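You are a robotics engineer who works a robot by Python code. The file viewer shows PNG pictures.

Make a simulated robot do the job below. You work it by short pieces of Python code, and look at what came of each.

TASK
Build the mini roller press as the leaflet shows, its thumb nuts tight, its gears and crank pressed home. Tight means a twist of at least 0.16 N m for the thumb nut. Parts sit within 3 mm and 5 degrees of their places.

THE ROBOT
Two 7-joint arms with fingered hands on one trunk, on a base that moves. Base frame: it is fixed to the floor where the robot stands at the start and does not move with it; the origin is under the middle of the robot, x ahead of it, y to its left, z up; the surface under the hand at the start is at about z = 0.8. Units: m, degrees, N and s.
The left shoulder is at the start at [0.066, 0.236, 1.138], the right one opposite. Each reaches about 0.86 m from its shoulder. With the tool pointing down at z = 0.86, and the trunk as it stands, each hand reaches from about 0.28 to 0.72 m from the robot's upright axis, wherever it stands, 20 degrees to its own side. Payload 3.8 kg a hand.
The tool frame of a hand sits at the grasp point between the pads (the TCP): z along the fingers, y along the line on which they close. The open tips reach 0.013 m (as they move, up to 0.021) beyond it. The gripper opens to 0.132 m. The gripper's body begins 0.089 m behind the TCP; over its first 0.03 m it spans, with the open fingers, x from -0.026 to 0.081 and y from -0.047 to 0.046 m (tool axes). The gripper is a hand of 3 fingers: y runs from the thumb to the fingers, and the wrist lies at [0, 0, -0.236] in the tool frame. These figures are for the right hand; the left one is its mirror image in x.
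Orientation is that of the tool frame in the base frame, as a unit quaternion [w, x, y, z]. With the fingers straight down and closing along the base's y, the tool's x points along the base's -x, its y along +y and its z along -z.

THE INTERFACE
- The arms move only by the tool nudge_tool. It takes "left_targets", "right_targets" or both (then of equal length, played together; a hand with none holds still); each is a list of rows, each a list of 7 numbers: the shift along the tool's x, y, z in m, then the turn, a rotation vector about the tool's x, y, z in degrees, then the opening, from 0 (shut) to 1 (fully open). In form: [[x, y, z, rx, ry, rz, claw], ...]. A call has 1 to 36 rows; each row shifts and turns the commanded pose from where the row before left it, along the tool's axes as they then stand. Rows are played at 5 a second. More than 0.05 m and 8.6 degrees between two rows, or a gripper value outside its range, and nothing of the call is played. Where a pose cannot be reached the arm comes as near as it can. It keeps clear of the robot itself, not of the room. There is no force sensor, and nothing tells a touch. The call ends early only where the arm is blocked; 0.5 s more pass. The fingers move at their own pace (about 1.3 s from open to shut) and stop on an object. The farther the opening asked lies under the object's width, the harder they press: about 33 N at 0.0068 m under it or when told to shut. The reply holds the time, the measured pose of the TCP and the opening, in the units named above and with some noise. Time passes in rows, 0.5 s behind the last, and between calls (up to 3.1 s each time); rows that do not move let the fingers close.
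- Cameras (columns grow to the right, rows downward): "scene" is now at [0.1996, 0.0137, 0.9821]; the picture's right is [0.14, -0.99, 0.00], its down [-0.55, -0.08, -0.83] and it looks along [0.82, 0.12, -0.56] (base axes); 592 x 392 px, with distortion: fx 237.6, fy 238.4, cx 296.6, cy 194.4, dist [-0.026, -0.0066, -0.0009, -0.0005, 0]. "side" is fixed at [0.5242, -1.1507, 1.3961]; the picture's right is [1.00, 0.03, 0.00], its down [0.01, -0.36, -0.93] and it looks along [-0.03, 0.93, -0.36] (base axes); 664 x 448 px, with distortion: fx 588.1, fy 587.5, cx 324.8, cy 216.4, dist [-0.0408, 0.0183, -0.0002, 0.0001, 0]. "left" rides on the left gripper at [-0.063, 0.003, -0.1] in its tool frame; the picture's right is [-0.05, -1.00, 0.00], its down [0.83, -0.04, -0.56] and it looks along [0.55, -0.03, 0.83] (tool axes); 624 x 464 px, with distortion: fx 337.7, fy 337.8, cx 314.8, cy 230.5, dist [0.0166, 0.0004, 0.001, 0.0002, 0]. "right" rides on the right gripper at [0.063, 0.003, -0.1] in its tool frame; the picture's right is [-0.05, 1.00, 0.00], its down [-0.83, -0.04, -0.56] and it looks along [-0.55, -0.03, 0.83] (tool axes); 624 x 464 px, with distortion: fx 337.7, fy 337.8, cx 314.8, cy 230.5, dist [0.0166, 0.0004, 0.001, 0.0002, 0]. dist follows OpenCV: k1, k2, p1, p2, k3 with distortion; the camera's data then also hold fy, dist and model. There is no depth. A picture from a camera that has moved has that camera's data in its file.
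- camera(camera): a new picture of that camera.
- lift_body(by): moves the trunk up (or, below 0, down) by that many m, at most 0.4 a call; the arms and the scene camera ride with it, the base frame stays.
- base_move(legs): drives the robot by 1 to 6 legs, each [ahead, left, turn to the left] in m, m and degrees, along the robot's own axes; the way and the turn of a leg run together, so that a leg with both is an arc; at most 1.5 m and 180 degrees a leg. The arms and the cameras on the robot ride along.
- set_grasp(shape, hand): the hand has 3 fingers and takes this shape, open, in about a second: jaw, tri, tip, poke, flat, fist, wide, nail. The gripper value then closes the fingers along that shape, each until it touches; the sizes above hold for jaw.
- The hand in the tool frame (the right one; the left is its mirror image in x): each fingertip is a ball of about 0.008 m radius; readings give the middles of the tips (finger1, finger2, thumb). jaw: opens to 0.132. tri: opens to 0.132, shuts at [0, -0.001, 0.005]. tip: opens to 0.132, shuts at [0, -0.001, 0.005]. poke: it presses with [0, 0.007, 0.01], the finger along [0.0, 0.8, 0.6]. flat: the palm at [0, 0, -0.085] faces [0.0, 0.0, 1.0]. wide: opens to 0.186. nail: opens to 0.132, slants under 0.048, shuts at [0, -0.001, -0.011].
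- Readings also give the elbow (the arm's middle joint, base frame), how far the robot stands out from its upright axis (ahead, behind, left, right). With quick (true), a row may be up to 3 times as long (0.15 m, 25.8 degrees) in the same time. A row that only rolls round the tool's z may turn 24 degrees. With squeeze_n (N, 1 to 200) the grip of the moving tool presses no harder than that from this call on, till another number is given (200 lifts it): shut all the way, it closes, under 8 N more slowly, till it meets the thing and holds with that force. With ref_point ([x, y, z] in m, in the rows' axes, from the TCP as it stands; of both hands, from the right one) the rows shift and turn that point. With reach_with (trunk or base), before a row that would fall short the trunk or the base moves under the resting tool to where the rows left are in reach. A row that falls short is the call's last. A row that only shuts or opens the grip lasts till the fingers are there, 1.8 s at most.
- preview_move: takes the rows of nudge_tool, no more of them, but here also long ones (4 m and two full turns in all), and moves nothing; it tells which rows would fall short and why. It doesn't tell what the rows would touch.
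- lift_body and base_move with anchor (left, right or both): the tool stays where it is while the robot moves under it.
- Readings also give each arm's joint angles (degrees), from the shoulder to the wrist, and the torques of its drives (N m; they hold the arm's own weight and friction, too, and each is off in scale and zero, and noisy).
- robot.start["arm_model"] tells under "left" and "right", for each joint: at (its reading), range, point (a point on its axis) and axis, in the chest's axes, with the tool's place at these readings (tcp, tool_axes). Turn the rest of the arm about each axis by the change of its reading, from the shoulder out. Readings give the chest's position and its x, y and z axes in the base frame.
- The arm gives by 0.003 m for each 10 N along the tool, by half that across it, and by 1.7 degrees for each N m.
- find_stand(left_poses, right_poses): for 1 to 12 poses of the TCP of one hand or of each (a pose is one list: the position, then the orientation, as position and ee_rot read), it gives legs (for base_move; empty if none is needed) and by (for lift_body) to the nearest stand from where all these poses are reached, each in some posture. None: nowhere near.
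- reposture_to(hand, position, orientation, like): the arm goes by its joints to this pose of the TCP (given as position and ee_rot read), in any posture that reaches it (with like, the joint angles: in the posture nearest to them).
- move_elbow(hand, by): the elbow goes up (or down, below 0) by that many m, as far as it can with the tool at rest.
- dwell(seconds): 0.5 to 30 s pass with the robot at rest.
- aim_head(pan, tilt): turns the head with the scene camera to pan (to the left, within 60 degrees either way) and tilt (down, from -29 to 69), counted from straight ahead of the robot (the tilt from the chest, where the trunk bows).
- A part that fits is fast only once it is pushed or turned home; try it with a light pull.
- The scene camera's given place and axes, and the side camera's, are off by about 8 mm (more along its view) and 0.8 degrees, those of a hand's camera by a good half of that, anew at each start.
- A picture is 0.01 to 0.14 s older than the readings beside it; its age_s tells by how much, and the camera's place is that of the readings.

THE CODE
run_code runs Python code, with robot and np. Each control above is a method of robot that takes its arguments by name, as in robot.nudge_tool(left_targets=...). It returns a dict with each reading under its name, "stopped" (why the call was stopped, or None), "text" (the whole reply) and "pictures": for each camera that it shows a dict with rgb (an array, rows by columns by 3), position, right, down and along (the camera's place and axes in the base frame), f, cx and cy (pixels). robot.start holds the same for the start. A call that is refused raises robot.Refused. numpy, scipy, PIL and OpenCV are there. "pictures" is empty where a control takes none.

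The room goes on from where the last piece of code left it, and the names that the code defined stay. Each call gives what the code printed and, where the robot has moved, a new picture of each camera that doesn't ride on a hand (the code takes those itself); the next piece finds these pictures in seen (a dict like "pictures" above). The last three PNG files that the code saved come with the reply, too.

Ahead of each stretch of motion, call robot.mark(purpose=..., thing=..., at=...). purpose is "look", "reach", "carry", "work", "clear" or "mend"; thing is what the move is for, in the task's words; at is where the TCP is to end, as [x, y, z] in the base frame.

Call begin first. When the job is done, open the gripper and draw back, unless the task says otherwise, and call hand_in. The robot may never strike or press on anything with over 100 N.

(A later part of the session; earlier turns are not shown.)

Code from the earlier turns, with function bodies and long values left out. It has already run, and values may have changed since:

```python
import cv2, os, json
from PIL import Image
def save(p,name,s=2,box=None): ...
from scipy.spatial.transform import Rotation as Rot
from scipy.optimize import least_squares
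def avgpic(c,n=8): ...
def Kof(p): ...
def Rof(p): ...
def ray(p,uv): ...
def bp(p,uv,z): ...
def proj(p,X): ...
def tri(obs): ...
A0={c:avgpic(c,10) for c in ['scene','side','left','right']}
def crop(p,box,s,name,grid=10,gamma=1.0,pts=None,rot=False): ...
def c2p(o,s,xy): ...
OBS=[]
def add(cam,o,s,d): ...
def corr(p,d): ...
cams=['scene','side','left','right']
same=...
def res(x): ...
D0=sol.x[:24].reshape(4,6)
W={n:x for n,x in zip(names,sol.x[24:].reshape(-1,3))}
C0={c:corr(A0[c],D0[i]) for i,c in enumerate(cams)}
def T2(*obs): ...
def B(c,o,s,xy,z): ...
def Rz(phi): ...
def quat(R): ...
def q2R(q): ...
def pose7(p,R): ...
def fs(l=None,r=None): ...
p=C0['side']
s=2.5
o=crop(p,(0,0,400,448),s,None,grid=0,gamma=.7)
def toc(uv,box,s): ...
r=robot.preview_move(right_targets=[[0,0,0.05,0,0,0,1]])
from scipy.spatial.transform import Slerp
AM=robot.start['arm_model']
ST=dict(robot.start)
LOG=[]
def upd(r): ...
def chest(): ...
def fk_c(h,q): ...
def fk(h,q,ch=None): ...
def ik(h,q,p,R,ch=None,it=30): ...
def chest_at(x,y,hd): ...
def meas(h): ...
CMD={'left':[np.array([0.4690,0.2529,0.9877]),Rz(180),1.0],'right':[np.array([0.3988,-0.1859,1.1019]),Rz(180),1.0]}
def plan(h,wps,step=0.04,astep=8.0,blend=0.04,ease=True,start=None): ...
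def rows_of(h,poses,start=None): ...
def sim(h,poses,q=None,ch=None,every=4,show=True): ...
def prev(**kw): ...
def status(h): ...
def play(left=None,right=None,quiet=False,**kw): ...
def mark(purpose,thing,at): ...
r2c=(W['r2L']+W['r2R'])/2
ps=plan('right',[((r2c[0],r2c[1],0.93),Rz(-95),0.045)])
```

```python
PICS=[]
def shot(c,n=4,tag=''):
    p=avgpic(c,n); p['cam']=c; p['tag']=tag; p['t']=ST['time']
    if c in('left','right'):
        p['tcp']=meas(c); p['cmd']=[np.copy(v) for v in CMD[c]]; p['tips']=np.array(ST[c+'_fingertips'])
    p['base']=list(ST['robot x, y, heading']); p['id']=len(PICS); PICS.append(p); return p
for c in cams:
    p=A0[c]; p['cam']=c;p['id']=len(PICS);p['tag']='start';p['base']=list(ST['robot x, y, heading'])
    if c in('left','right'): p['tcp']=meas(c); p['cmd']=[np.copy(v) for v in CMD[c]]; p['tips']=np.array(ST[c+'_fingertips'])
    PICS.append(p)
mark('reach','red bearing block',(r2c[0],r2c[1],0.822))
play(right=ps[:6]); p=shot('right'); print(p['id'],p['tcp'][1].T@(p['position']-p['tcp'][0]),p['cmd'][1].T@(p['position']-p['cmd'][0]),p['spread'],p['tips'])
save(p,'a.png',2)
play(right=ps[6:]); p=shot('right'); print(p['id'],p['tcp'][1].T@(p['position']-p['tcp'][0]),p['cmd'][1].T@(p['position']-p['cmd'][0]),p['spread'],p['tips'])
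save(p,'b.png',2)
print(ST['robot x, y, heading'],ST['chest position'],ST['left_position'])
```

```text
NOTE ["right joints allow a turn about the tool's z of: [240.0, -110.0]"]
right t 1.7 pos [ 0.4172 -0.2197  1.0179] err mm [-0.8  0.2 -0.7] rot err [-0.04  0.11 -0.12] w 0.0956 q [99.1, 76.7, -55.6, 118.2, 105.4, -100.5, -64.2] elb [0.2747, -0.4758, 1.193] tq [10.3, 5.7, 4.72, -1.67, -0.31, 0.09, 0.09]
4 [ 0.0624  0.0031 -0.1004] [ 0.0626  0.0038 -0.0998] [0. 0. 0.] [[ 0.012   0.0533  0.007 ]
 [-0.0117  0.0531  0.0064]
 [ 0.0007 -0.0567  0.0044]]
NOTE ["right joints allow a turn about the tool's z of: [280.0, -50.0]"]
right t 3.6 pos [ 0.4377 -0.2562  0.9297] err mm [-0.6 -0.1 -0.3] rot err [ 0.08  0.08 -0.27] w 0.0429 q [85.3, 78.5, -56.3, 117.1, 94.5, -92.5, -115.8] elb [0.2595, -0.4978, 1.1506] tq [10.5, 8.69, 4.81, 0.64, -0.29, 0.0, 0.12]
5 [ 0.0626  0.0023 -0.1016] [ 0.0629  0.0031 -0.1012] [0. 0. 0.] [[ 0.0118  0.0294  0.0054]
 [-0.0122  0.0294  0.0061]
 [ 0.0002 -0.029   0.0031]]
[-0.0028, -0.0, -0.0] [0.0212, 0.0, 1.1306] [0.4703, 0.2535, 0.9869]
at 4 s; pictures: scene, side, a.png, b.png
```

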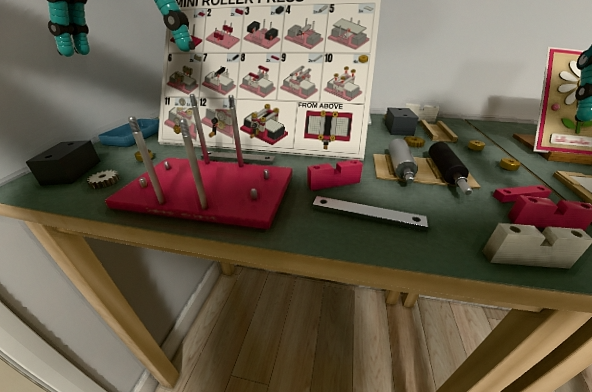

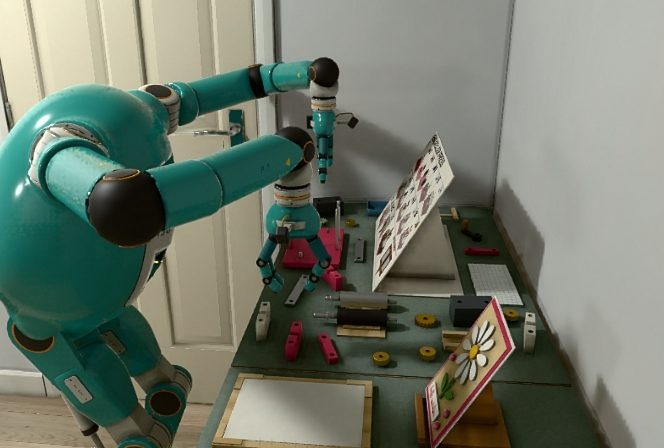

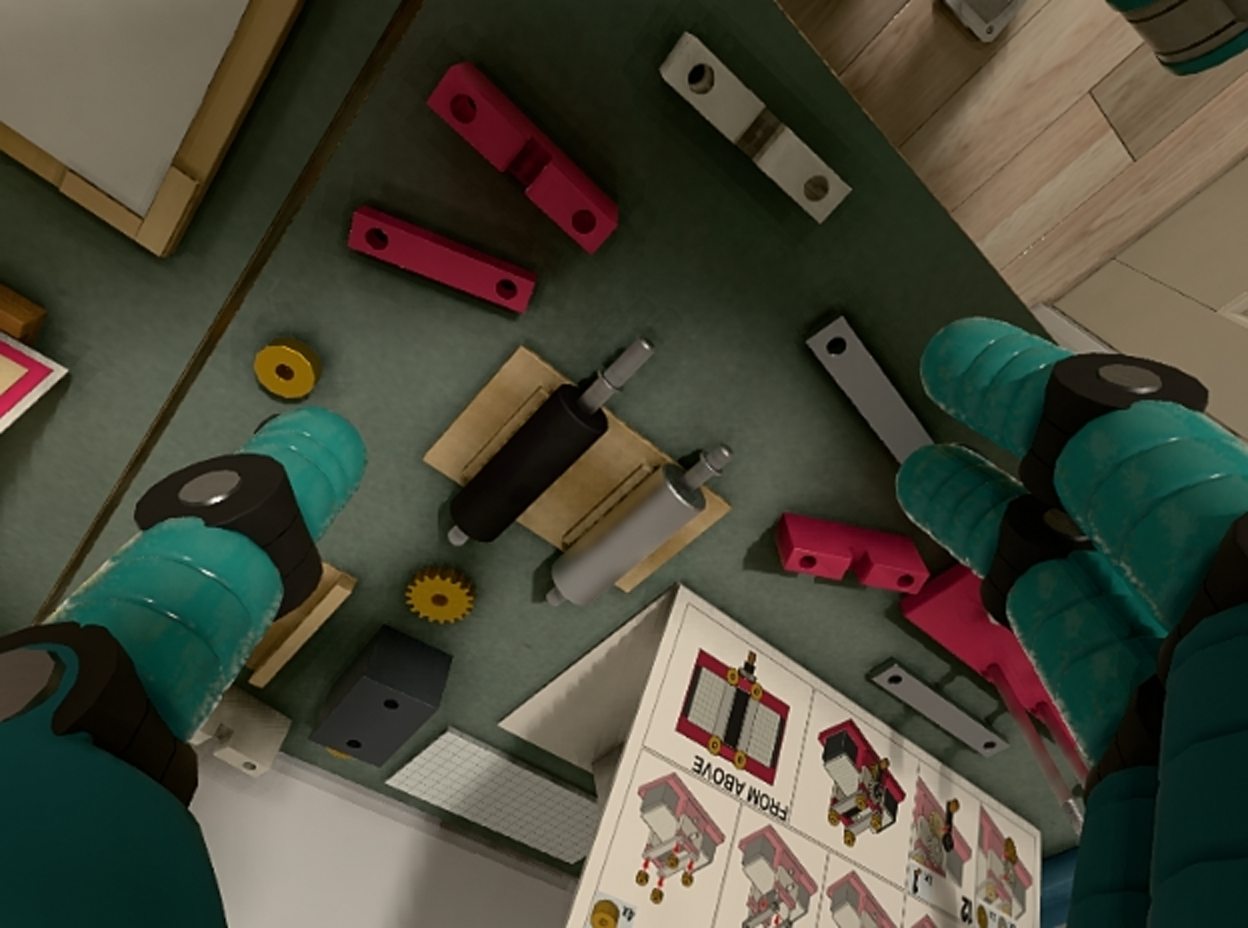

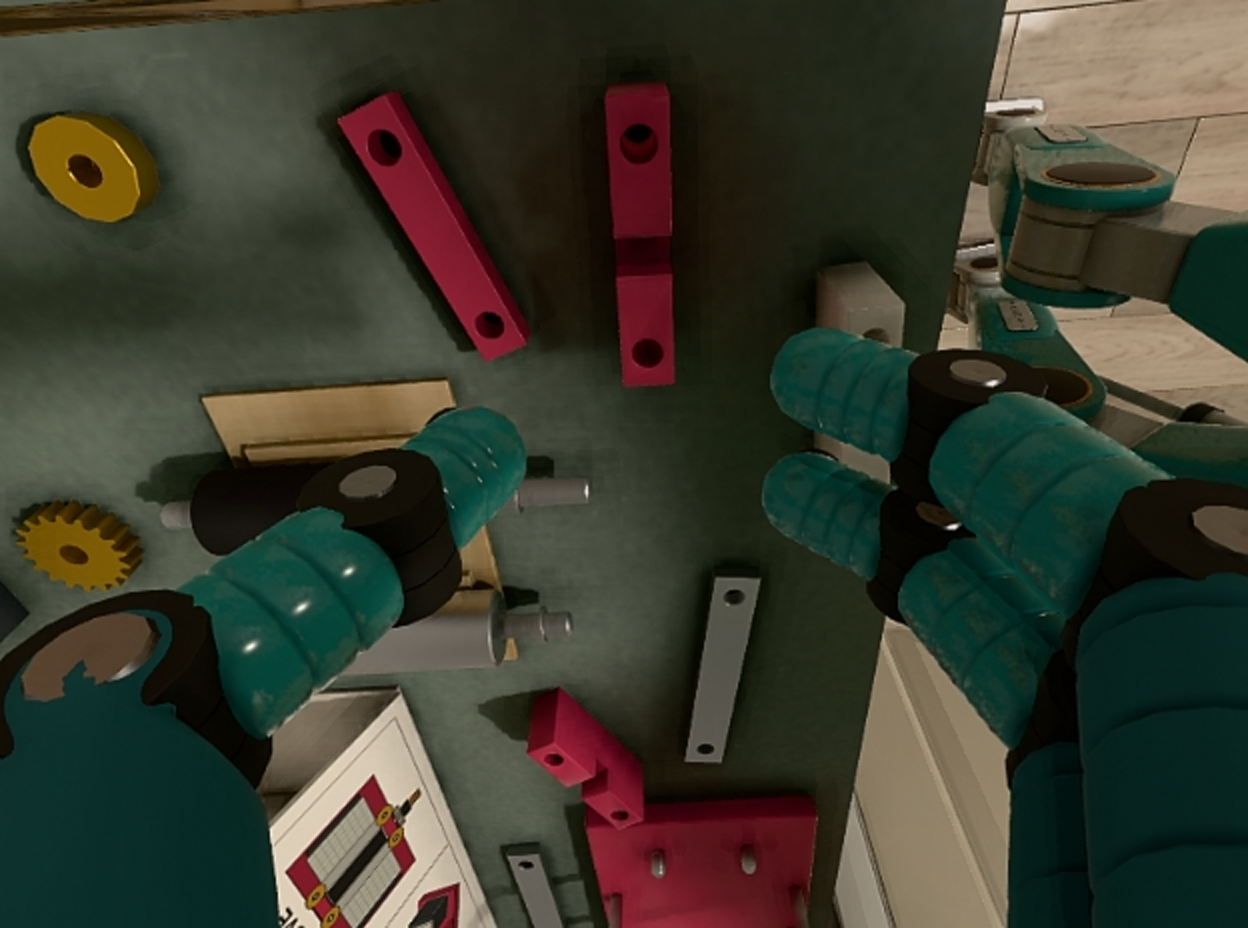

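```python
from scipy.ndimage import map_coordinates, gaussian_filter
def samp(p,uv):
    if 'fl' not in p: p['fl']=np.sqrt(p['rgb'].astype(np.float32)/255)*255
    return np.stack([map_coordinates(p['fl'][...,k],[uv[...,1],uv[...,0]],order=1,mode='nearest') for k in range(3)],-1)
def edges(p,uv,nrm,w,sig=None):
    t=np.arange(-w-.75,w+.76,.25)
    v=samp(p,uv[:,None,:]+t[None,:,None]*nrm[:,None,:])
    g=np.linalg.norm(v[:,4:]-v[:,:-4],axis=2); t=t[2:-2]
    g=gaussian_filter(g,(0,1.5))
    gw=g*np.exp(-t**2/(2*(sig or w*1.2)**2))
    i=np.clip(gw.argmax(1),1,len(t)-2); k=np.arange(len(uv))
    for _ in range(3):
        i=np.clip(i+np.where(g[k,np.minimum(i+1,len(t)-1)]>g[k,i],1,np.where(g[k,i-1]>g[k,i],-1,0)),1,len(t)-2)
    a,b,c=g[k,i-1],g[k,i],g[k,i+1]
    off=t[i]+.25*np.clip((a-c)/(2*(a-2*b+c)-1e-9),-1,1)
    return off,b
def fitmodel(p,fn,x0,ws=(4,2.5,1.5),prior=None,minstr=6):
    """fn(x)->(X,T): 3D edge points and tangents"""
    x=np.array(x0,float); H,Wd=p['rgb'].shape[:2]
    for w in ws:
        X,T=fn(x); uv=proj(p,X); d=proj(p,X+T*1e-4)-uv; d/=np.linalg.norm(d,axis=1,keepdims=True)+1e-12
        n=np.c_[d[:,1],-d[:,0]]; off,s=edges(p,uv,n,w); e=uv+off[:,None]*n
        ok=(s>minstr)&(uv[:,0]>2)&(uv[:,1]>2)&(uv[:,0]<Wd-3)&(uv[:,1]<H-3)
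        wt=np.clip(s/25,0,1)*ok
        def f(y):
            r=((proj(p,fn(y)[0])-e)*n).sum(1)*wt
            return r if prior is None else np.r_[r,(y-np.array(x0))/np.array(prior)*.3]
        so=least_squares(f,x,loss='cauchy',f_scale=max(.3,w/4),x_scale=1e-3); x=so.x
    r=((proj(p,fn(x)[0])-e)*n).sum(1)
    return x,dict(inl=float(((np.abs(r)<.6)&ok).mean()),rms=float(np.sqrt(np.mean(np.minimum(r[ok]**2,1)))) if ok.any() else 9,e=e[ok],uv=proj(p,fn(x)[0]))
TH=np.linspace(0,2*np.pi,40,endpoint=False)
def circ(c,r,a=(1,0,0),b=(0,1,0),th=TH):
    a=np.array(a,float);b=np.array(b,float)
    return np.array(c)+r*(np.cos(th)[:,None]*a+np.sin(th)[:,None]*b),-np.sin(th)[:,None]*a+np.cos(th)[:,None]*b
def findhole(p,X,r=0.0045,search=6,a=(1,0,0),b=(0,1,0),rp=0.0004):
    a=np.array(a,float);b=np.array(b,float)
    Xc,T=circ(X,r,a,b); uv=proj(p,Xc); d=proj(p,Xc+T*1e-4)-uv; d/=np.linalg.norm(d,axis=1,keepdims=True); n=np.c_[d[:,1],-d[:,0]]
    g=np.arange(-search,search+.1,.5); sh=np.stack(np.meshgrid(g,g),-1).reshape(-1,2)
    q=uv[None]+sh[:,None]; sc=np.sqrt(np.linalg.norm(samp(p,q+n*.8)-samp(p,q-n*.8),axis=2)).mean(1)
    u0=proj(p,X)+sh[sc.argmax()]
    dr=ray(p,u0)[0]; N=np.cross(a,b); X1=p['position']+dr*((X-p['position'])@N)/(dr@N)
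    x,inf=fitmodel(p,lambda x:circ(X1+x[0]*a+x[1]*b,x[2],a,b),[0,0,r],ws=(1.8,1.2),prior=[.01,.01,rp])
    Xf=X1+x[0]*a+x[1]*b
    return proj(p,Xf),Xf,x[2],inf
def cp(p): return corr(p,HE[p['cam']])
HE={c:D0[i].copy() for i,c in enumerate(cams)}
holes=['w1L','w1R','r2L','r2R','k1L','k1R','s1L','s1R','r1L','r1R','n1','n2','gB','d2N','d2F','s2L','s2R']
DET={}
tiles=[]
for i in [3,4,5]:
    p=cp(PICS[i]); pts=[]
    for k in holes:
        uv=proj(p,W[k])
        if not(8<uv[0]<616 and 8<uv[1]<456): continue
        u,X,r,inf=findhole(p,W[k],r=0.0045 if k[0]!='n' else .004,search=10 if i>3 else 3)
        print(i,k,np.round(u-uv,1),round(r*1000,2),round(inf['inl'],2),round(inf['rms'],2)); DET[(i,k)]=(u,inf['inl']); 
        t=crop(p,(int(u[0])-15,int(u[1])-15,int(u[0])+15,int(u[1])+15),5,None,grid=0,pts=inf['uv'][::4],gamma=.7); cv2.putText(t,f'{i}{k}',(2,12),0,.45,(255,255,0),1); tiles.append(t)
def sheet(tiles,name,n=9):
    tiles=list(tiles)+[np.zeros_like(tiles[0])]*(-len(tiles)%n)
    Image.fromarray(np.vstack([np.hstack(tiles[i:i+n]) for i in range(0,len(tiles),n)])).save(name)
sheet(tiles,'a.png')
```

```text
3 w1L [0.1 0.6] 4.5 0.97 0.23
3 w1R [-0.1  0.4] 4.58 1.0 0.23
3 r2L [0.  0.2] 4.44 1.0 0.12
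3 r2R [0.4 0.3] 4.47 1.0 0.19
3 k1L [0.2 0.1] 4.5 1.0 0.15
3 k1R [0.  0.1] 4.53 1.0 0.15
3 s1L [0.1 0.2] 4.38 1.0 0.12
3 s1R [-0.   0.1] 4.35 1.0 0.11
3 r1L [-0.2  0.2] 4.46 1.0 0.14
3 r1R [0.1 0.7] 4.53 1.0 0.17
3 n1 [0. 0.] 3.97 1.0 0.12
3 n2 [0.1 0.2] 3.91 1.0 0.09
3 gB [0.  0.1] 5.08 1.0 0.11
3 d2N [-0.1  0.3] 4.28 1.0 0.13
3 d2F [-0.   0.2] 4.3 1.0 0.1
3 s2R [-0.4 -3.9] 5.76 0.6 0.55
4 w1L [ 4.3 -0. ] 4.56 1.0 0.15
4 w1R [4.7 0.1] 4.57 1.0 0.21
4 r2L [ 4.1 -0.1] 4.65 1.0 0.14
4 r2R [5.2 0.4] 4.65 1.0 0.14
4 k1L [ 3.9 -0. ] 4.54 1.0 0.15
4 k1R [ 4.1 -0.3] 4.61 0.97 0.18
4 s1L [ 9.5 10.3] 4.4 0.62 0.59
4 s1R [ 3.3 -0.1] 4.39 1.0 0.14
4 r1L [ 2.5 -0.1] 4.44 1.0 0.12
4 r1R [2.5 0.3] 4.51 1.0 0.11
4 n1 [ 3.8 -0.4] 4.12 1.0 0.15
4 n2 [ -9.9 -10.4] 4.97 0.57 0.45
4 gB [ 2.6 -0. ] 5.06 1.0 0.11
4 d2N [2.2 0.1] 4.28 1.0 0.11
4 d2F [ 2.2 -0.2] 4.24 1.0 0.13
4 s2L [1.3 0.4] 3.93 1.0 0.13
4 s2R [1.9 0.2] 4.03 1.0 0.17
5 w1L [-2.8 -8.8] 5.02 0.6 0.61
5 w1R [8.8 1.3] 4.43 0.62 0.56
5 r2L [8.9 1.3] 4.62 1.0 0.14
5 r2R [10.9  2.6] 4.7 0.95 0.26
5 k1L [8.3 1.5] 4.6 1.0 0.14
5 k1R [9.8 1.4] 4.66 1.0 0.16
5 s1L [4.9 0.5] 4.29 1.0 0.09
5 s1R [6.  0.7] 4.44 1.0 0.12
5 r1L [4.7 0.5] 4.35 1.0 0.15
5 r1R [4.7 0.8] 4.47 1.0 0.14
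5 n1 [9.6 1.5] 4.29 0.97 0.21
5 gB [6.4 0.9] 5.21 1.0 0.15
5 s2R [3.3 0.3] 4.1 1.0 0.19
at 4 s; pictures: a.png
```

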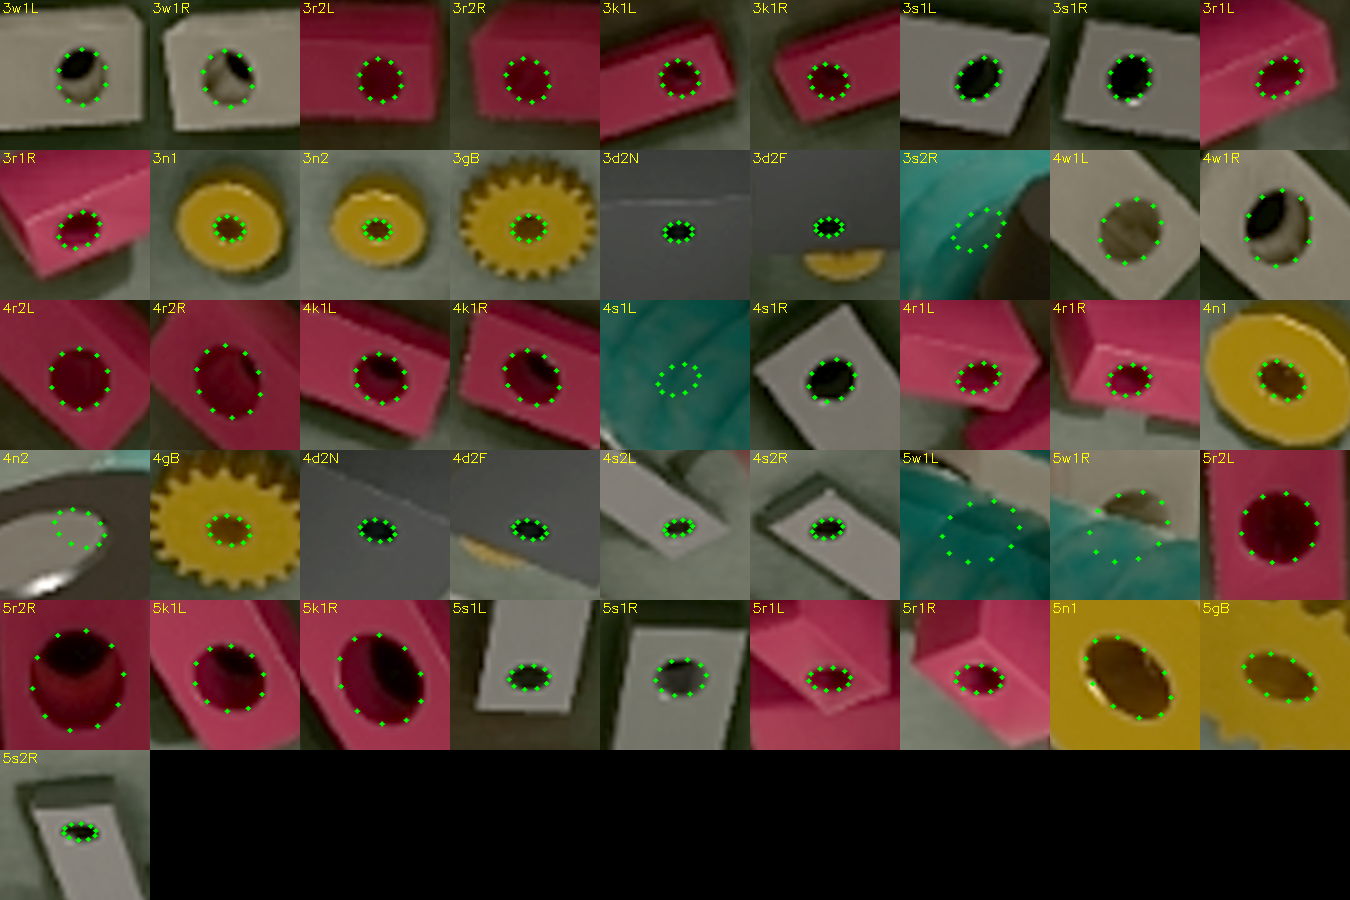

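```python
OB={}
for c,k,uv in OBS: OB[(cams.index(c),k)]=(uv,0.4)
for (i,k),(u,inl) in DET.items():
    if inl>.9: OB[(i,k)]=(u,0.15)
DP={}
def fproj(p,d,e,X):
    R=Rof(p); c=p['position']+R@d[:3]+e[:3]; R2=Rot.from_rotvec(e[3:]).as_matrix()@R@Rot.from_rotvec(d[3:]).as_matrix()
    Y=(X-c)@R2; x=Y[:,0]/Y[:,2]; y=Y[:,1]/Y[:,2]; r2=x*x+y*y; k=p['dist']; f=1+k[0]*r2+k[1]*r2*r2
    return np.c_[p['f']*(x*f+2*k[2]*x*y+k[3]*(r2+2*x*x))+p['cx'],p['fy']*(y*f+k[2]*(r2+2*y*y)+2*k[3]*x*y)+p['cy']]
DIST=[]
def BA(sp=0.0003,sr=0.05,verbose=True):
    from scipy.sparse import lil_matrix
    ids=sorted({i for i,k in OB}); nm=sorted({k for i,k in OB}); ix={k:j for j,k in enumerate(nm)}
    per={i:[(ix[k],v[0],v[1],k) for (j,k),v in OB.items() if j==i] for i in ids}
    per={i:(np.array([a[0] for a in v]),np.array([a[1] for a in v]),np.array([a[2] for a in v]),[a[3] for a in v]) for i,v in per.items()}
    n1=24+6*len(ids)
    x0=np.r_[np.concatenate([HE[c] for c in cams]),np.concatenate([DP.get(i,np.zeros(6)) for i in ids]),np.concatenate([W[k] for k in nm])]
    def res(x):
        D=x[:24].reshape(4,6);E=x[24:n1].reshape(-1,6);X=x[n1:].reshape(-1,3); r=[]
        for j,i in enumerate(ids):
            a,uv,s,_=per[i]; r.append(((fproj(PICS[i],D[cams.index(PICS[i]['cam'])],E[j],X[a])-uv)/s[:,None]).ravel())
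        for i in range(4):
            s=1 if i<2 else .55
            r+=[D[i,:3]/(np.array([.005,.005,.009])*s),D[i,3:]/(np.radians(.5)*s)]
        r.append((E/np.r_[[sp]*3,[np.radians(sr)]*3]).ravel())
        for g in same:
            z=np.array([X[ix[k],2] for k in g if k in ix]); r.append((z-z.mean())/0.0002)
        for a,b,d in DIST:
            if a in ix and b in ix: r.append([(np.linalg.norm(X[ix[a]]-X[ix[b]])-d)/0.00015])
        return np.concatenate(r)
    so=least_squares(res,x0,loss='soft_l1',f_scale=2,x_scale=0.001,max_nfev=30); x=so.x
    for i,c in enumerate(cams): HE[c]=x[6*i:6*i+6].copy()
    for j,i in enumerate(ids): DP[i]=x[24+6*j:30+6*j].copy()
    for k in nm: W[k]=x[n1+3*ix[k]:n1+3*ix[k]+3].copy()
    cov=np.linalg.inv(so.jac.T@so.jac); sd=np.sqrt(np.diag(cov))
    if verbose:
        print('cost',so.cost)
        for i,c in enumerate(cams): print(c,np.round(HE[c][:3]*1000,1),np.round(np.degrees(HE[c][3:]),2),'sd',np.round(sd[6*i:6*i+3]*1000,1),np.round(np.degrees(sd[6*i+3:6*i+6]),2))
        for i in ids:
            a,uv,s,ks=per[i]; r=fproj(PICS[i],HE[PICS[i]['cam']],DP[i],np.array([W[k] for k in ks]))-uv
            print(i,PICS[i]['cam'],len(a),'rms %.2f'%np.sqrt((r**2).mean()),np.round(DP[i][:3]*1000,2),np.round(np.degrees(DP[i][3:]),3),[(k,np.round(q,1)) for k,q,ss in zip(ks,r,s) if np.abs(q).max()>3*ss])
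def cp(p):
    q=corr(p,HE[p['cam']]); e=DP.get(p['id'])
    if e is not None:
        q['position']=q['position']+e[:3]; q['right'],q['down'],q['along']=(Rot.from_rotvec(e[3:]).as_matrix()@Rof(q)).T
    return q
BA(0.00002,0.002); BA(0.0005,0.1)
def rep():
    for a,b in [('rBL','rBR'),('rFL','rFR'),('rFL','rBL'),('rFR','rBR'),('s1L','s1R'),('s2L','s2R'),('r1L','r1R'),('r2L','r2R'),('w1L','w1R'),('w2L','w2R'),('k1L','k1R'),('d1N','d1F'),('d2N','d2F'),('pFL','pBL'),('pFR','pBR'),('pFL','pFR')]:
        d=W[b]-W[a]; print(a,b,(W[a]+W[b])/2,round(np.linalg.norm(d)*1000,1),round(np.degrees(np.arctan2(d[1],d[0])),1))
rep()
for i in [3,4,5]:
    p=PICS[i]; print(np.degrees(Rot.from_matrix(p['tcp'][1].T@Rof(p)).as_rotvec()),np.degrees(Rot.from_matrix(p['cmd'][1].T@Rof(p)).as_rotvec()))
```

```text
cost 117.64865564835326
scene [ -2.3   2.6 -16.7] [0.01 0.11 0.32] sd [0.9 2.4 1.6] [0.09 0.14 0.09]
side [-0.2  3.1 -7.1] [ 0.51 -0.13  0.2 ] sd [2.6 2.8 2. ] [0.07 0.14 0.09]
left [ 1.5  3.1 -8.9] [-0.1  -0.06  0.28] sd [1.  1.9 2.5] [0.19 0.14 0.14]
right [-1.6 -2.7  8.6] [-0.24  0.16  0.11] sd [0.4 1.5 2.3] [0.04 0.09 0.12]
0 scene 32 rms 0.27 [-0.  0.  0.] [-0.  0.  0.] []
1 side 35 rms 0.24 [-0. -0.  0.] [ 0. -0. -0.] []
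2 left 15 rms 0.15 [-0. -0.  0.] [-0.  0. -0.] []
3 right 22 rms 0.26 [ 0.    0.03 -0.  ] [ 0.002 -0.     0.   ] [('w1R', array([0.5, 0. ]))]
4 right 15 rms 0.24 [ 0.01 -0.28  0.  ] [-0.003 -0.001 -0.001] [('k1R', array([-0.5, -0. ])), ('n1', array([-0.9,  0.3]))]
5 right 11 rms 0.12 [-0.01  0.02 -0.  ] [0.001 0.001 0.   ] []
cost 42.57849001114988
scene [ -0.7   2.4 -16.6] [0.09 0.03 0.27] sd [1.4 2.5 1.9] [0.13 0.17 0.13]
side [-0.5  2.3 -5.7] [ 0.48 -0.14  0.09] sd [2.7 2.9 4.6] [0.12 0.17 0.13]
left [ 3.5  4.3 -8.2] [-0.08 -0.03  0.15] sd [1.8 2.1 2.7] [0.2  0.16 0.16]
right [-1.2 -2.9  8.6] [-0.32  0.05 -0.03] sd [0.7 1.6 2.4] [0.08 0.11 0.14]
0 scene 32 rms 0.25 [-0.04  0.    0.  ] [ 0.009 -0.002 -0.007] []
1 side 35 rms 0.24 [-0.   -0.02 -0.01] [0.017 0.006 0.004] []
2 left 15 rms 0.14 [-0.05 -0.1   0.12] [-0.008  0.01  -0.019] []
3 right 22 rms 0.16 [ 0.01  0.28 -0.15] [ 0.045 -0.015 -0.037] []
4 right 15 rms 0.05 [-0.01 -0.3   0.43] [-0.039  0.002  0.012] []
5 right 11 rms 0.04 [ 0.1   0.15 -0.37] [ 0.048 -0.019  0.032] []
rBL rBR [0.506  0.1749 0.9224] 58.9 -93.3
rFL rFR [0.3947 0.1806 0.9224] 57.6 -93.1
rFL rBL [0.452  0.2068 0.9224] 111.6 -2.6
rFR rBR [0.4487 0.1487 0.9224] 111.4 -3.3
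s1L s1R [ 0.4267 -0.0418  0.8098] 112.0 -101.0
s2L s2R [0.5611 0.1743 0.8098] 112.1 -92.5
r1L r1R [ 0.4969 -0.      0.8341] 58.0 -65.6
r2L r2R [ 0.4354 -0.2577  0.8342] 57.9 -95.1
w1L w1R [ 0.3725 -0.1967  0.8406] 57.9 -90.2
w2L w2R [ 0.8619 -0.2238  0.8406] 58.0 -106.1
k1L k1R [ 0.4963 -0.2646  0.8141] 57.9 -74.3
d1N d1F [0.4759 0.4392 0.8438] 51.6 13.9
d2N d2F [ 0.7729 -0.1519  0.8438] 52.3 0.2
pFL pBL [0.4546 0.2572 0.8298] 51.5 -3.0
pFR pBR [0.4472 0.0984 0.8299] 51.8 -3.5
pFL pFR [0.4251 0.1792 0.8298] 158.8 -92.7
[-25.729  -27.4339  90.1012] [-25.8367 -27.3127  90.0254]
[-25.9101 -27.3419  89.9363] [-25.8339 -27.2632  90.0787]
[-25.887  -27.1343  89.9651] [-25.967  -27.2068  90.2355]
at 4 s; pictures: none, as the robot has not moved
```

```python
def toolcam(p,he=None):
    """camera in the tool frame (nominal mount + correction)"""
    h=p['cam']; q=dict(p); sg=1 if h=='right' else -1
    q['position']=MOUNT[h][0].copy(); q['right'],q['down'],q['along']=MOUNT[h][1].T
    return corr(q,HE[h] if he is None else he)
Rm=Rot.from_matrix([PICS[i][k][1].T@Rof(PICS[i]) for i in (3,4,5) for k in('tcp','cmd')]).mean().as_matrix()
Mx=np.diag([-1,1,1.])
MOUNT={'right':[np.array([0.0627,0.0032,-0.1005]),Rm],'left':[np.array([-0.0627,0.0032,-0.1005]),Mx@Rm@Mx]}
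print(MOUNT, PICS[2]['tcp'][1].T@Rof(PICS[2]))
def ballsil(c,X,r,th=TH):
    d=X-c['position']; L=np.linalg.norm(d); d/=L; a=np.cross(d,c['down']); a/=np.linalg.norm(a); a=-a if a@c['right']<0 else a; b=np.cross(d,a)
    return circ(X-d*r*r/L,r*np.sqrt(1-(r/L)**2),a,b,th)
tiles=[]
for i in [3,4,5,2]:
    c=toolcam(PICS[i])
    for t in PICS[i]['tips']:
        u=proj(c,t); tiles.append(crop(c,(int(u[0])-45,int(u[1])-45,int(u[0])+45,int(u[1])+45),4,None,grid=0,pts=proj(c,ballsil(c,t,.008)[0]),gamma=.7))
sheet(tiles,'a.png',3)
```

```text
{'right': [array([ 0.0627,  0.0032, -0.1005]), array([[-0.0525, -0.8309, -0.554 ],
       [ 0.9986, -0.0436, -0.0294],
       [ 0.0003, -0.5547,  0.832 ]])], 'left': [array([-0.0627,  0.0032, -0.1005]), array([[-0.0525,  0.8309,  0.554 ],
       [-0.9986, -0.0436, -0.0294],
       [-0.0003, -0.5547,  0.832 ]])]} [[-0.0508  0.8304  0.5548]
 [-0.9987 -0.0438 -0.0258]
 [ 0.0029 -0.5554  0.8316]]
at 4 s; pictures: a.png
```

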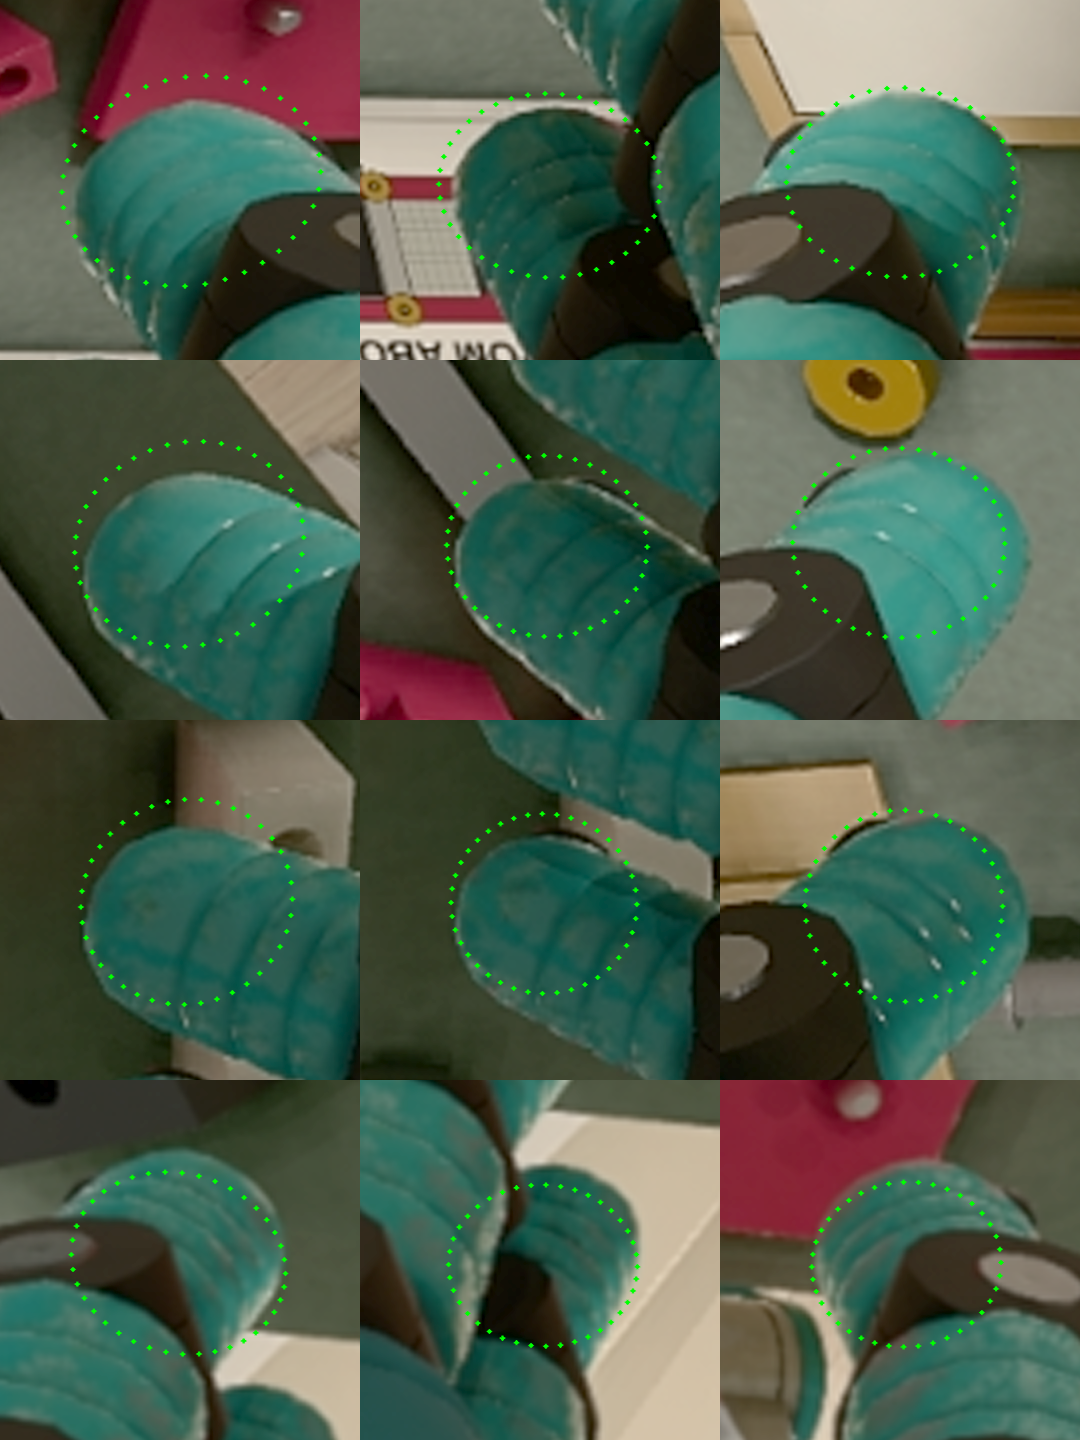

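```python
TIP=[]
def fittip(p,j,r0=.008,free=False):
    c=toolcam(p); t=p['tips'][j]; u=proj(c,t)
    leftside=u[0]<c['cx']
    th=np.radians(np.linspace(275,380,30) if leftside else np.linspace(160,265,30))
    a,b=c['right'],c['down']
    x,inf=fitmodel(c,lambda x:ballsil(c,t+x[0]*a+x[1]*b,x[2],th),[0,0,r0],ws=(9,5,2.5,1.5),prior=[.01,.01,.01 if free else .00001],minstr=4)
    return proj(c,t+x[0]*a+x[1]*b),x,inf
tiles=[]
for i in [3,4,5,2]:
    for j in range(3):
        u,x,inf=fittip(PICS[i],j,free=True); u2,x2,inf2=fittip(PICS[i],j)
        print(i,j,np.round(x*1000,2),round(inf['inl'],2),np.round(x2*1000,2),round(inf2['inl'],2))
        tiles.append(crop(PICS[i],(int(u[0])-45,int(u[1])-45,int(u[0])+45,int(u[1])+45),4,None,grid=0,pts=inf2['uv'],gamma=.7))
sheet(tiles,'a.png',3)
```

```text
3 0 [1.19 1.78 8.08] 0.83 [1.09 1.74 8.  ] 0.83
3 1 [1.05 0.98 7.76] 0.8 [1.39 1.08 8.  ] 0.73
3 2 [0.09 0.81 8.33] 0.87 [0.48 0.61 8.  ] 0.87
4 0 [0.51 2.25 7.81] 1.0 [0.71 2.36 8.  ] 1.0
4 1 [0.36 1.81 7.71] 0.97 [0.68 1.97 8.  ] 0.93
4 2 [1.09 1.35 8.91] 0.93 [2.   0.86 8.  ] 0.73
5 0 [0.16 1.92 7.89] 1.0 [0.27 2.   8.  ] 1.0
5 1 [-0.04  1.61  7.63] 1.0 [0.33 1.82 8.  ] 0.93
5 2 [0.99 1.68 9.23] 0.97 [1.96 0.73 8.  ] 0.77
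2 0 [ 0.18 -2.22  7.79] 1.0 [-0.05 -2.11  8.  ] 1.0
2 1 [ 0.96 -2.61  7.27] 1.0 [ 0.17 -2.16  8.  ] 1.0
2 2 [ 1.58 -0.97  9.24] 1.0 [ 0.36 -1.71  8.  ] 0.83
at 4 s; pictures: a.png
```

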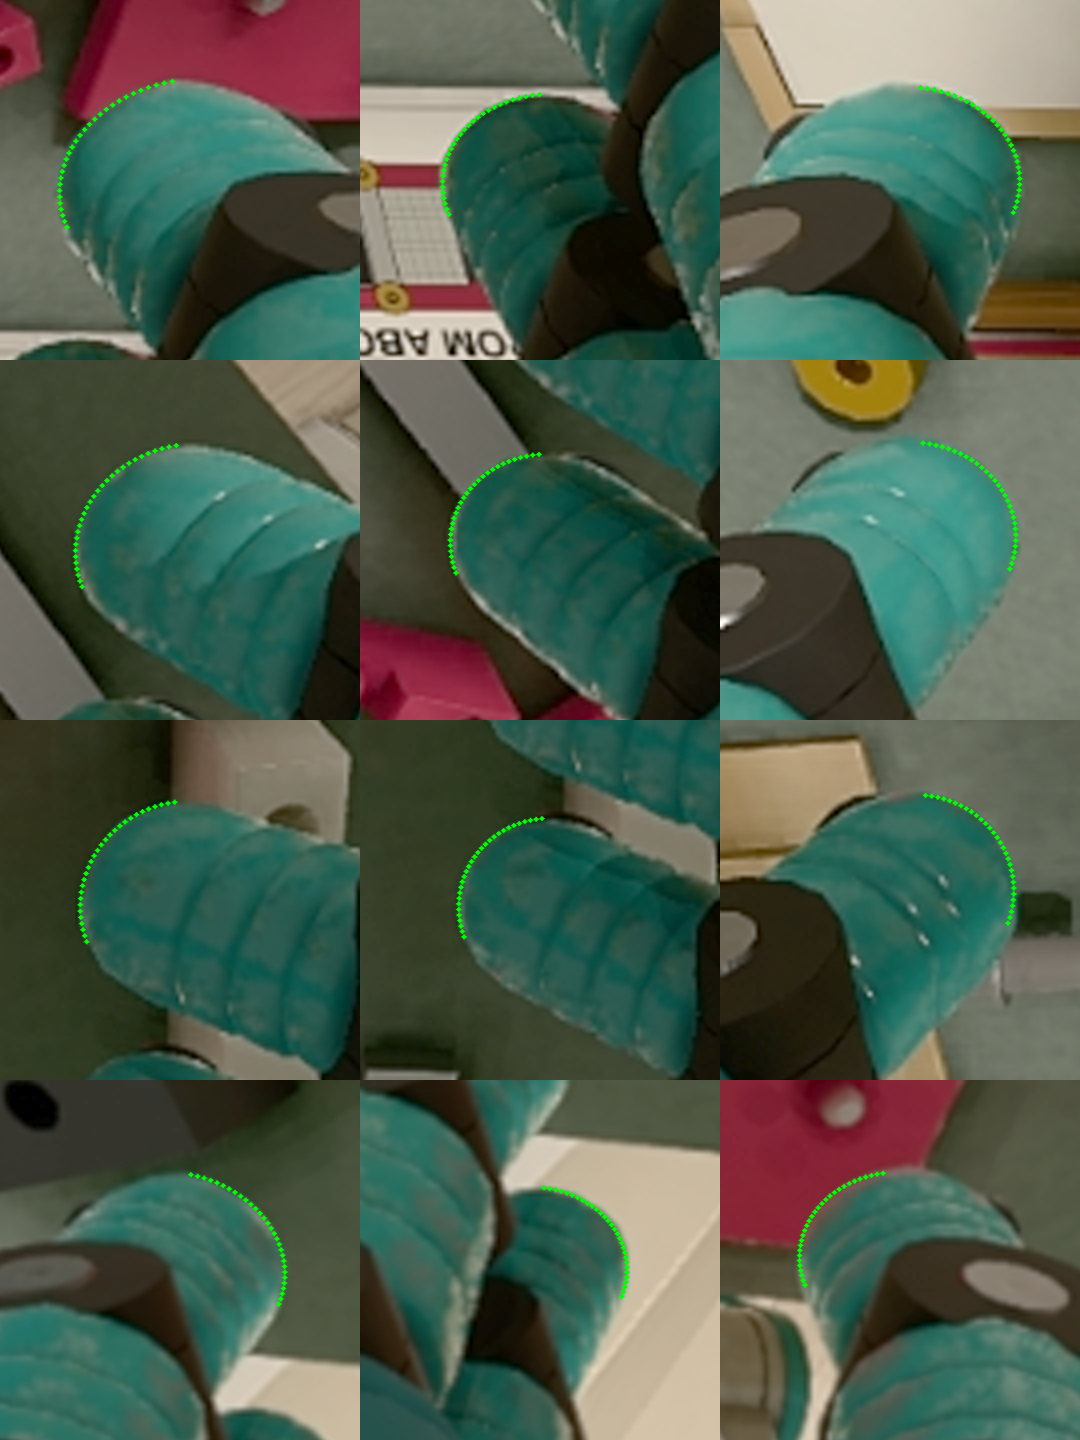

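```python
def addtips(p,js=(0,1,2)):
    for j in js:
        u,x,inf=fittip(p,j,r0=[.0079,.0079,.009][j])
        if inf['inl']>.7: TIP.append((p['id'],j,u))
for i in [2,3,4,5]: addtips(PICS[i])
def BA(sp=0.0004,sr=0.07,verbose=True,show=None):
    from scipy.sparse import lil_matrix
    ids=sorted({i for i,k in OB}); nm=sorted({k for i,k in OB}); ix={k:j for j,k in enumerate(nm)}
    per={i:[(ix[k],v[0],v[1],k) for (j,k),v in OB.items() if j==i] for i in ids}
    per={i:(np.array([a[0] for a in v]),np.array([a[1] for a in v]),np.array([a[2] for a in v]),[a[3] for a in v]) for i,v in per.items()}
    n1=24+6*len(ids); TC={}
    for h in('left','right'):
        q=toolcam(PICS[cams.index(h)],np.zeros(6)); L=[t for t in TIP if PICS[t[0]]['cam']==h]
        TC[h]=(q,np.array([PICS[i]['tips'][j] for i,j,u in L]),np.array([u for i,j,u in L]))
    x0=np.r_[np.concatenate([HE[c] for c in cams]),np.concatenate([DP.get(i,np.zeros(6)) for i in ids]),np.concatenate([W[k] for k in nm])]
    def res(x):
        D=x[:24].reshape(4,6);E=x[24:n1].reshape(-1,6);X=x[n1:].reshape(-1,3); r=[]
        for j,i in enumerate(ids):
            a,uv,s,_=per[i]; r.append(((fproj(PICS[i],D[cams.index(PICS[i]['cam'])],E[j],X[a])-uv)/s[:,None]).ravel())
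        for i in range(4):
            s=1 if i<2 else .55
            r+=[D[i,:3]/(np.array([.005,.005,.012])*s),D[i,3:]/(np.radians(.5)*s)]
        r.append((E/np.r_[[sp]*3,[np.radians(sr)]*3]).ravel())
        for g in same:
            z=np.array([X[ix[k],2] for k in g if k in ix]); r.append((z-z.mean())/0.0002)
        for a,b,d in DIST:
            if a in ix and b in ix: r.append([(np.linalg.norm(X[ix[a]]-X[ix[b]])-d)/0.00015])
        for h in TC: r.append((fproj(TC[h][0],D[cams.index(h)],np.zeros(6),TC[h][1])-TC[h][2]).ravel()/1.3)
        return np.concatenate(r)
    so=least_squares(res,x0,loss='soft_l1',f_scale=2,x_scale=0.001,max_nfev=15); x=so.x
    for i,c in enumerate(cams): HE[c]=x[6*i:6*i+6].copy()
    for j,i in enumerate(ids): DP[i]=x[24+6*j:30+6*j].copy()
    for k in nm: W[k]=x[n1+3*ix[k]:n1+3*ix[k]+3].copy()
    cov=np.linalg.pinv(so.jac.T@so.jac); sd=np.sqrt(np.diag(cov))
    if verbose:
        print('cost',so.cost)
        for i,c in enumerate(cams): print(c,np.round(HE[c][:3]*1000,1),np.round(np.degrees(HE[c][3:]),2),'sd',np.round(sd[6*i:6*i+3]*1000,1),np.round(np.degrees(sd[6*i+3:6*i+6]),2))
        for h in TC: print(h,'tips rms',np.sqrt(((fproj(TC[h][0],HE[h],np.zeros(6),TC[h][1])-TC[h][2])**2).mean()).round(2))
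        for i in ids[-(show or 99):]:
            a,uv,s,ks=per[i]; r=fproj(PICS[i],HE[PICS[i]['cam']],DP[i],np.array([W[k] for k in ks]))-uv
            print(i,PICS[i]['cam'],len(a),'rms %.2f'%np.sqrt((r**2).mean()),np.round(DP[i][:3]*1000,2),np.round(np.degrees(DP[i][3:]),3),[(k,np.round(q,1)) for k,q,ss in zip(ks,r,s) if np.abs(q).max()>3*ss])
BA(); rep()
crop(cp(PICS[5]),(150,20,380,210),5,'a.png',gamma=.7)
```

```text
cost 54.37101397618753
scene [  0.4   4.7 -17.6] [ 0.1  -0.2   0.16] sd [0.8 0.8 0.6] [0.11 0.11 0.09]
side [ 2.9  3.6 -9.6] [ 0.49 -0.34 -0.01] sd [1.9 1.7 2.5] [0.1  0.11 0.1 ]
left [ 2.6  5.9 -7. ] [-0.03  0.01 -0.05] sd [0.5 0.5 0.5] [0.18 0.13 0.1 ]
right [-1.9 -4.5  9. ] [-0.34  0.16 -0.22] sd [0.3 0.2 0.4] [0.06 0.08 0.08]
left tips rms 0.56
right tips rms 1.37
0 scene 32 rms 0.25 [-0.03 -0.01 -0.01] [ 0.005 -0.001  0.002] []
1 side 35 rms 0.23 [ 0.02 -0.02 -0.02] [0.009 0.002 0.006] []
2 left 15 rms 0.14 [ 0.07 -0.07 -0.12] [-0.01  -0.013 -0.011] []
3 right 22 rms 0.16 [0.21 0.05 0.1 ] [ 0.041 -0.041 -0.029] []
4 right 15 rms 0.06 [-0.01 -0.2   0.49] [-0.035 -0.007  0.017] []
5 right 11 rms 0.05 [-0.28  0.26 -0.41] [0.021 0.003 0.039] []
rBL rBR [0.5044 0.1755 0.9209] 59.1 -93.1
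rFL rFR [0.3926 0.1808 0.9209] 57.8 -92.8
rFL rBL [0.45   0.2073 0.9209] 112.1 -2.4
rFR rBR [0.447  0.1489 0.9209] 111.8 -3.1
s1L s1R [ 0.4257 -0.0421  0.8078] 112.3 -100.8
s2L s2R [0.5597 0.1753 0.8078] 112.5 -92.3
r1L r1R [0.496  0.0001 0.8322] 58.1 -65.4
r2L r2R [ 0.4354 -0.2586  0.8323] 58.1 -94.9
w1L w1R [ 0.372  -0.1977  0.8387] 58.0 -89.9
w2L w2R [ 0.8634 -0.2228  0.8387] 58.3 -105.9
k1L k1R [ 0.4965 -0.2653  0.8121] 58.1 -74.0
d1N d1F [0.4733 0.4413 0.8419] 51.9 14.2
d2N d2F [ 0.7736 -0.1511  0.8419] 52.5 0.4
pFL pBL [0.4525 0.2581 0.8279] 51.7 -2.8
pFR pBR [0.4458 0.0985 0.8279] 51.9 -3.2
pFL pFR [0.4233 0.1797 0.8279] 159.5 -92.5
at 4 s; pictures: a.png
```

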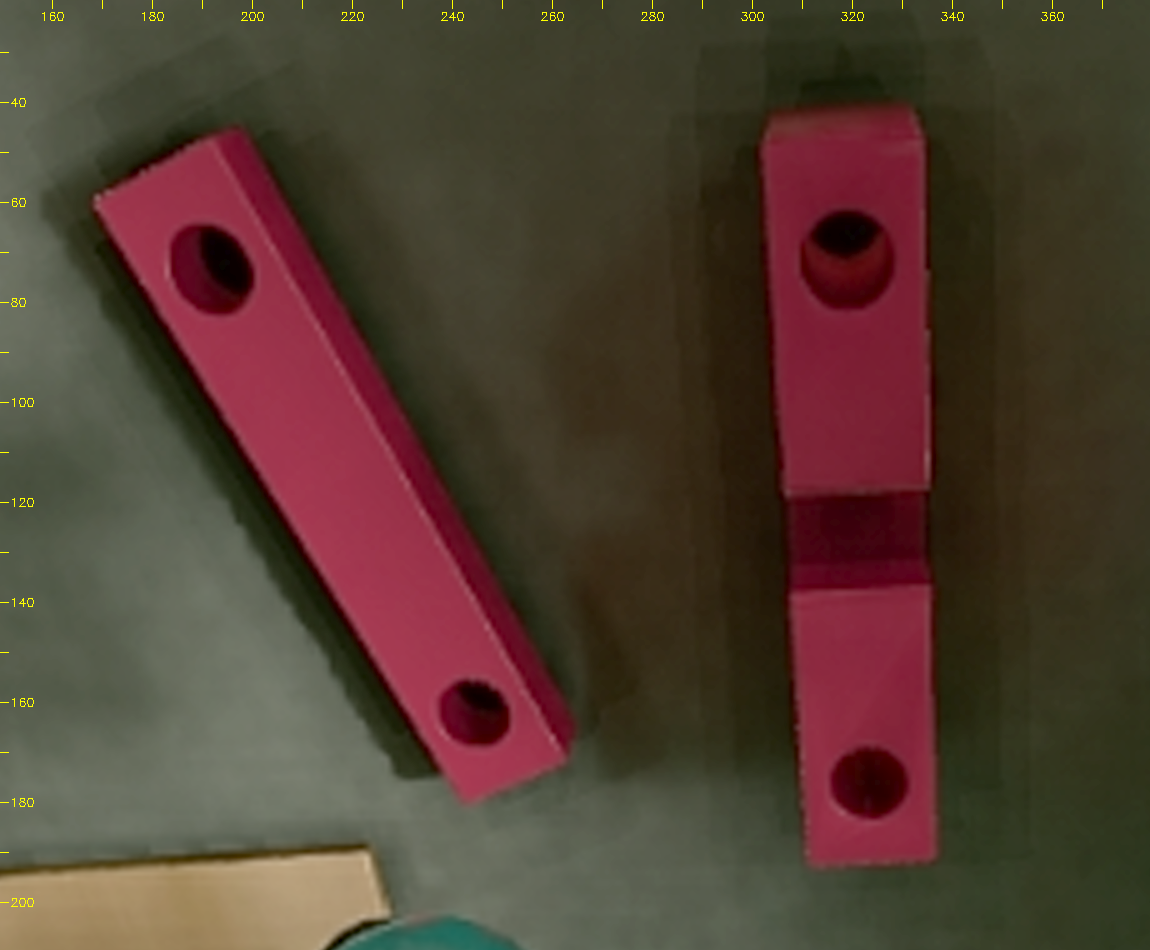

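```python
p=cp(PICS[5]); z=W['r2L'][2]
g=lambda xy,z: bp(p,c2p((150,20),5,xy),z)
a,b,c,d=[g(q,z) for q in [(762,145),(924,137),(937,860),(807,865)]]
print('w',np.linalg.norm(a-b),np.linalg.norm(c-d),'l',np.linalg.norm(b-c),np.linalg.norm(a-d))
print('groove w',np.linalg.norm(g((858,493),z)-g((860,587),z)))
for zz in [.822,.823,.824,.825]: print(zz,g((860,559),zz)[:2],g((860,587),z)[:2])
z=W['k1L'][2]; a,b,c,d=[g(q,z) for q in [(94,203),(212,137),(567,761),(468,803)]]
print('cap w',np.linalg.norm(a-b),np.linalg.norm(c-d),'l',np.linalg.norm(b-c),np.linalg.norm(a-d))
for zz in [.801,.802,.803]: print(zz,g((242,127),zz)[:2],b[:2],g((577,728),zz)[:2],c[:2])
p=cp(PICS[2]); tiles=[]
for k in ['rBL','rBR','rFL','rFR']:
    u=proj(p,W[k]); pts=np.vstack([proj(p,circ(W[k],.003)[0][::2]),proj(p,circ(W[k]-[0,0,.017],.004)[0][::2]),proj(p,circ(W[k]-[0,0,.105],.004)[0][::4])])
    tiles.append(crop(p,(int(u[0])-35,int(u[1])-35,int(u[0])+20,int(u[1])+20),10,None,grid=0,pts=pts))
sheet(tiles,'a.png',2)
p=cp(PICS[0]); tiles=[]
for k in ['rFL','rFR']:
    u=proj(p,W[k]); pts=np.vstack([proj(p,circ(W[k],.003)[0][::4]),proj(p,circ(W[k]-[0,0,.017],.004)[0][::4])])
    tiles.append(crop(p,(int(u[0])-12,int(u[1])-8,int(u[0])+18,int(u[1])+32),18,None,grid=0,pts=pts))
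sheet(tiles,'b.png',2)
```

```text
w 0.01595482052973527 0.016277085925751777 l 0.07966212961103332 0.07963968624408203
groove w 0.01049511442985096
0.822 [ 0.4357 -0.2538] [ 0.4359 -0.2539]
0.823 [ 0.4357 -0.2541] [ 0.4359 -0.2539]
0.824 [ 0.4356 -0.2544] [ 0.4359 -0.2539]
0.825 [ 0.4356 -0.2547] [ 0.4359 -0.2539]
cap w 0.0157231866047462 0.01520142127857812 l 0.07979361683801742 0.07964899399038092
0.801 [ 0.4997 -0.3057] [ 0.4998 -0.3058] [ 0.478 -0.229] [ 0.478  -0.2291]
0.802 [ 0.4994 -0.3058] [ 0.4998 -0.3058] [ 0.4778 -0.2294] [ 0.478  -0.2291]
0.803 [ 0.4991 -0.3058] [ 0.4998 -0.3058] [ 0.4776 -0.2298] [ 0.478  -0.2291]
at 4 s; pictures: a.png, b.png
```

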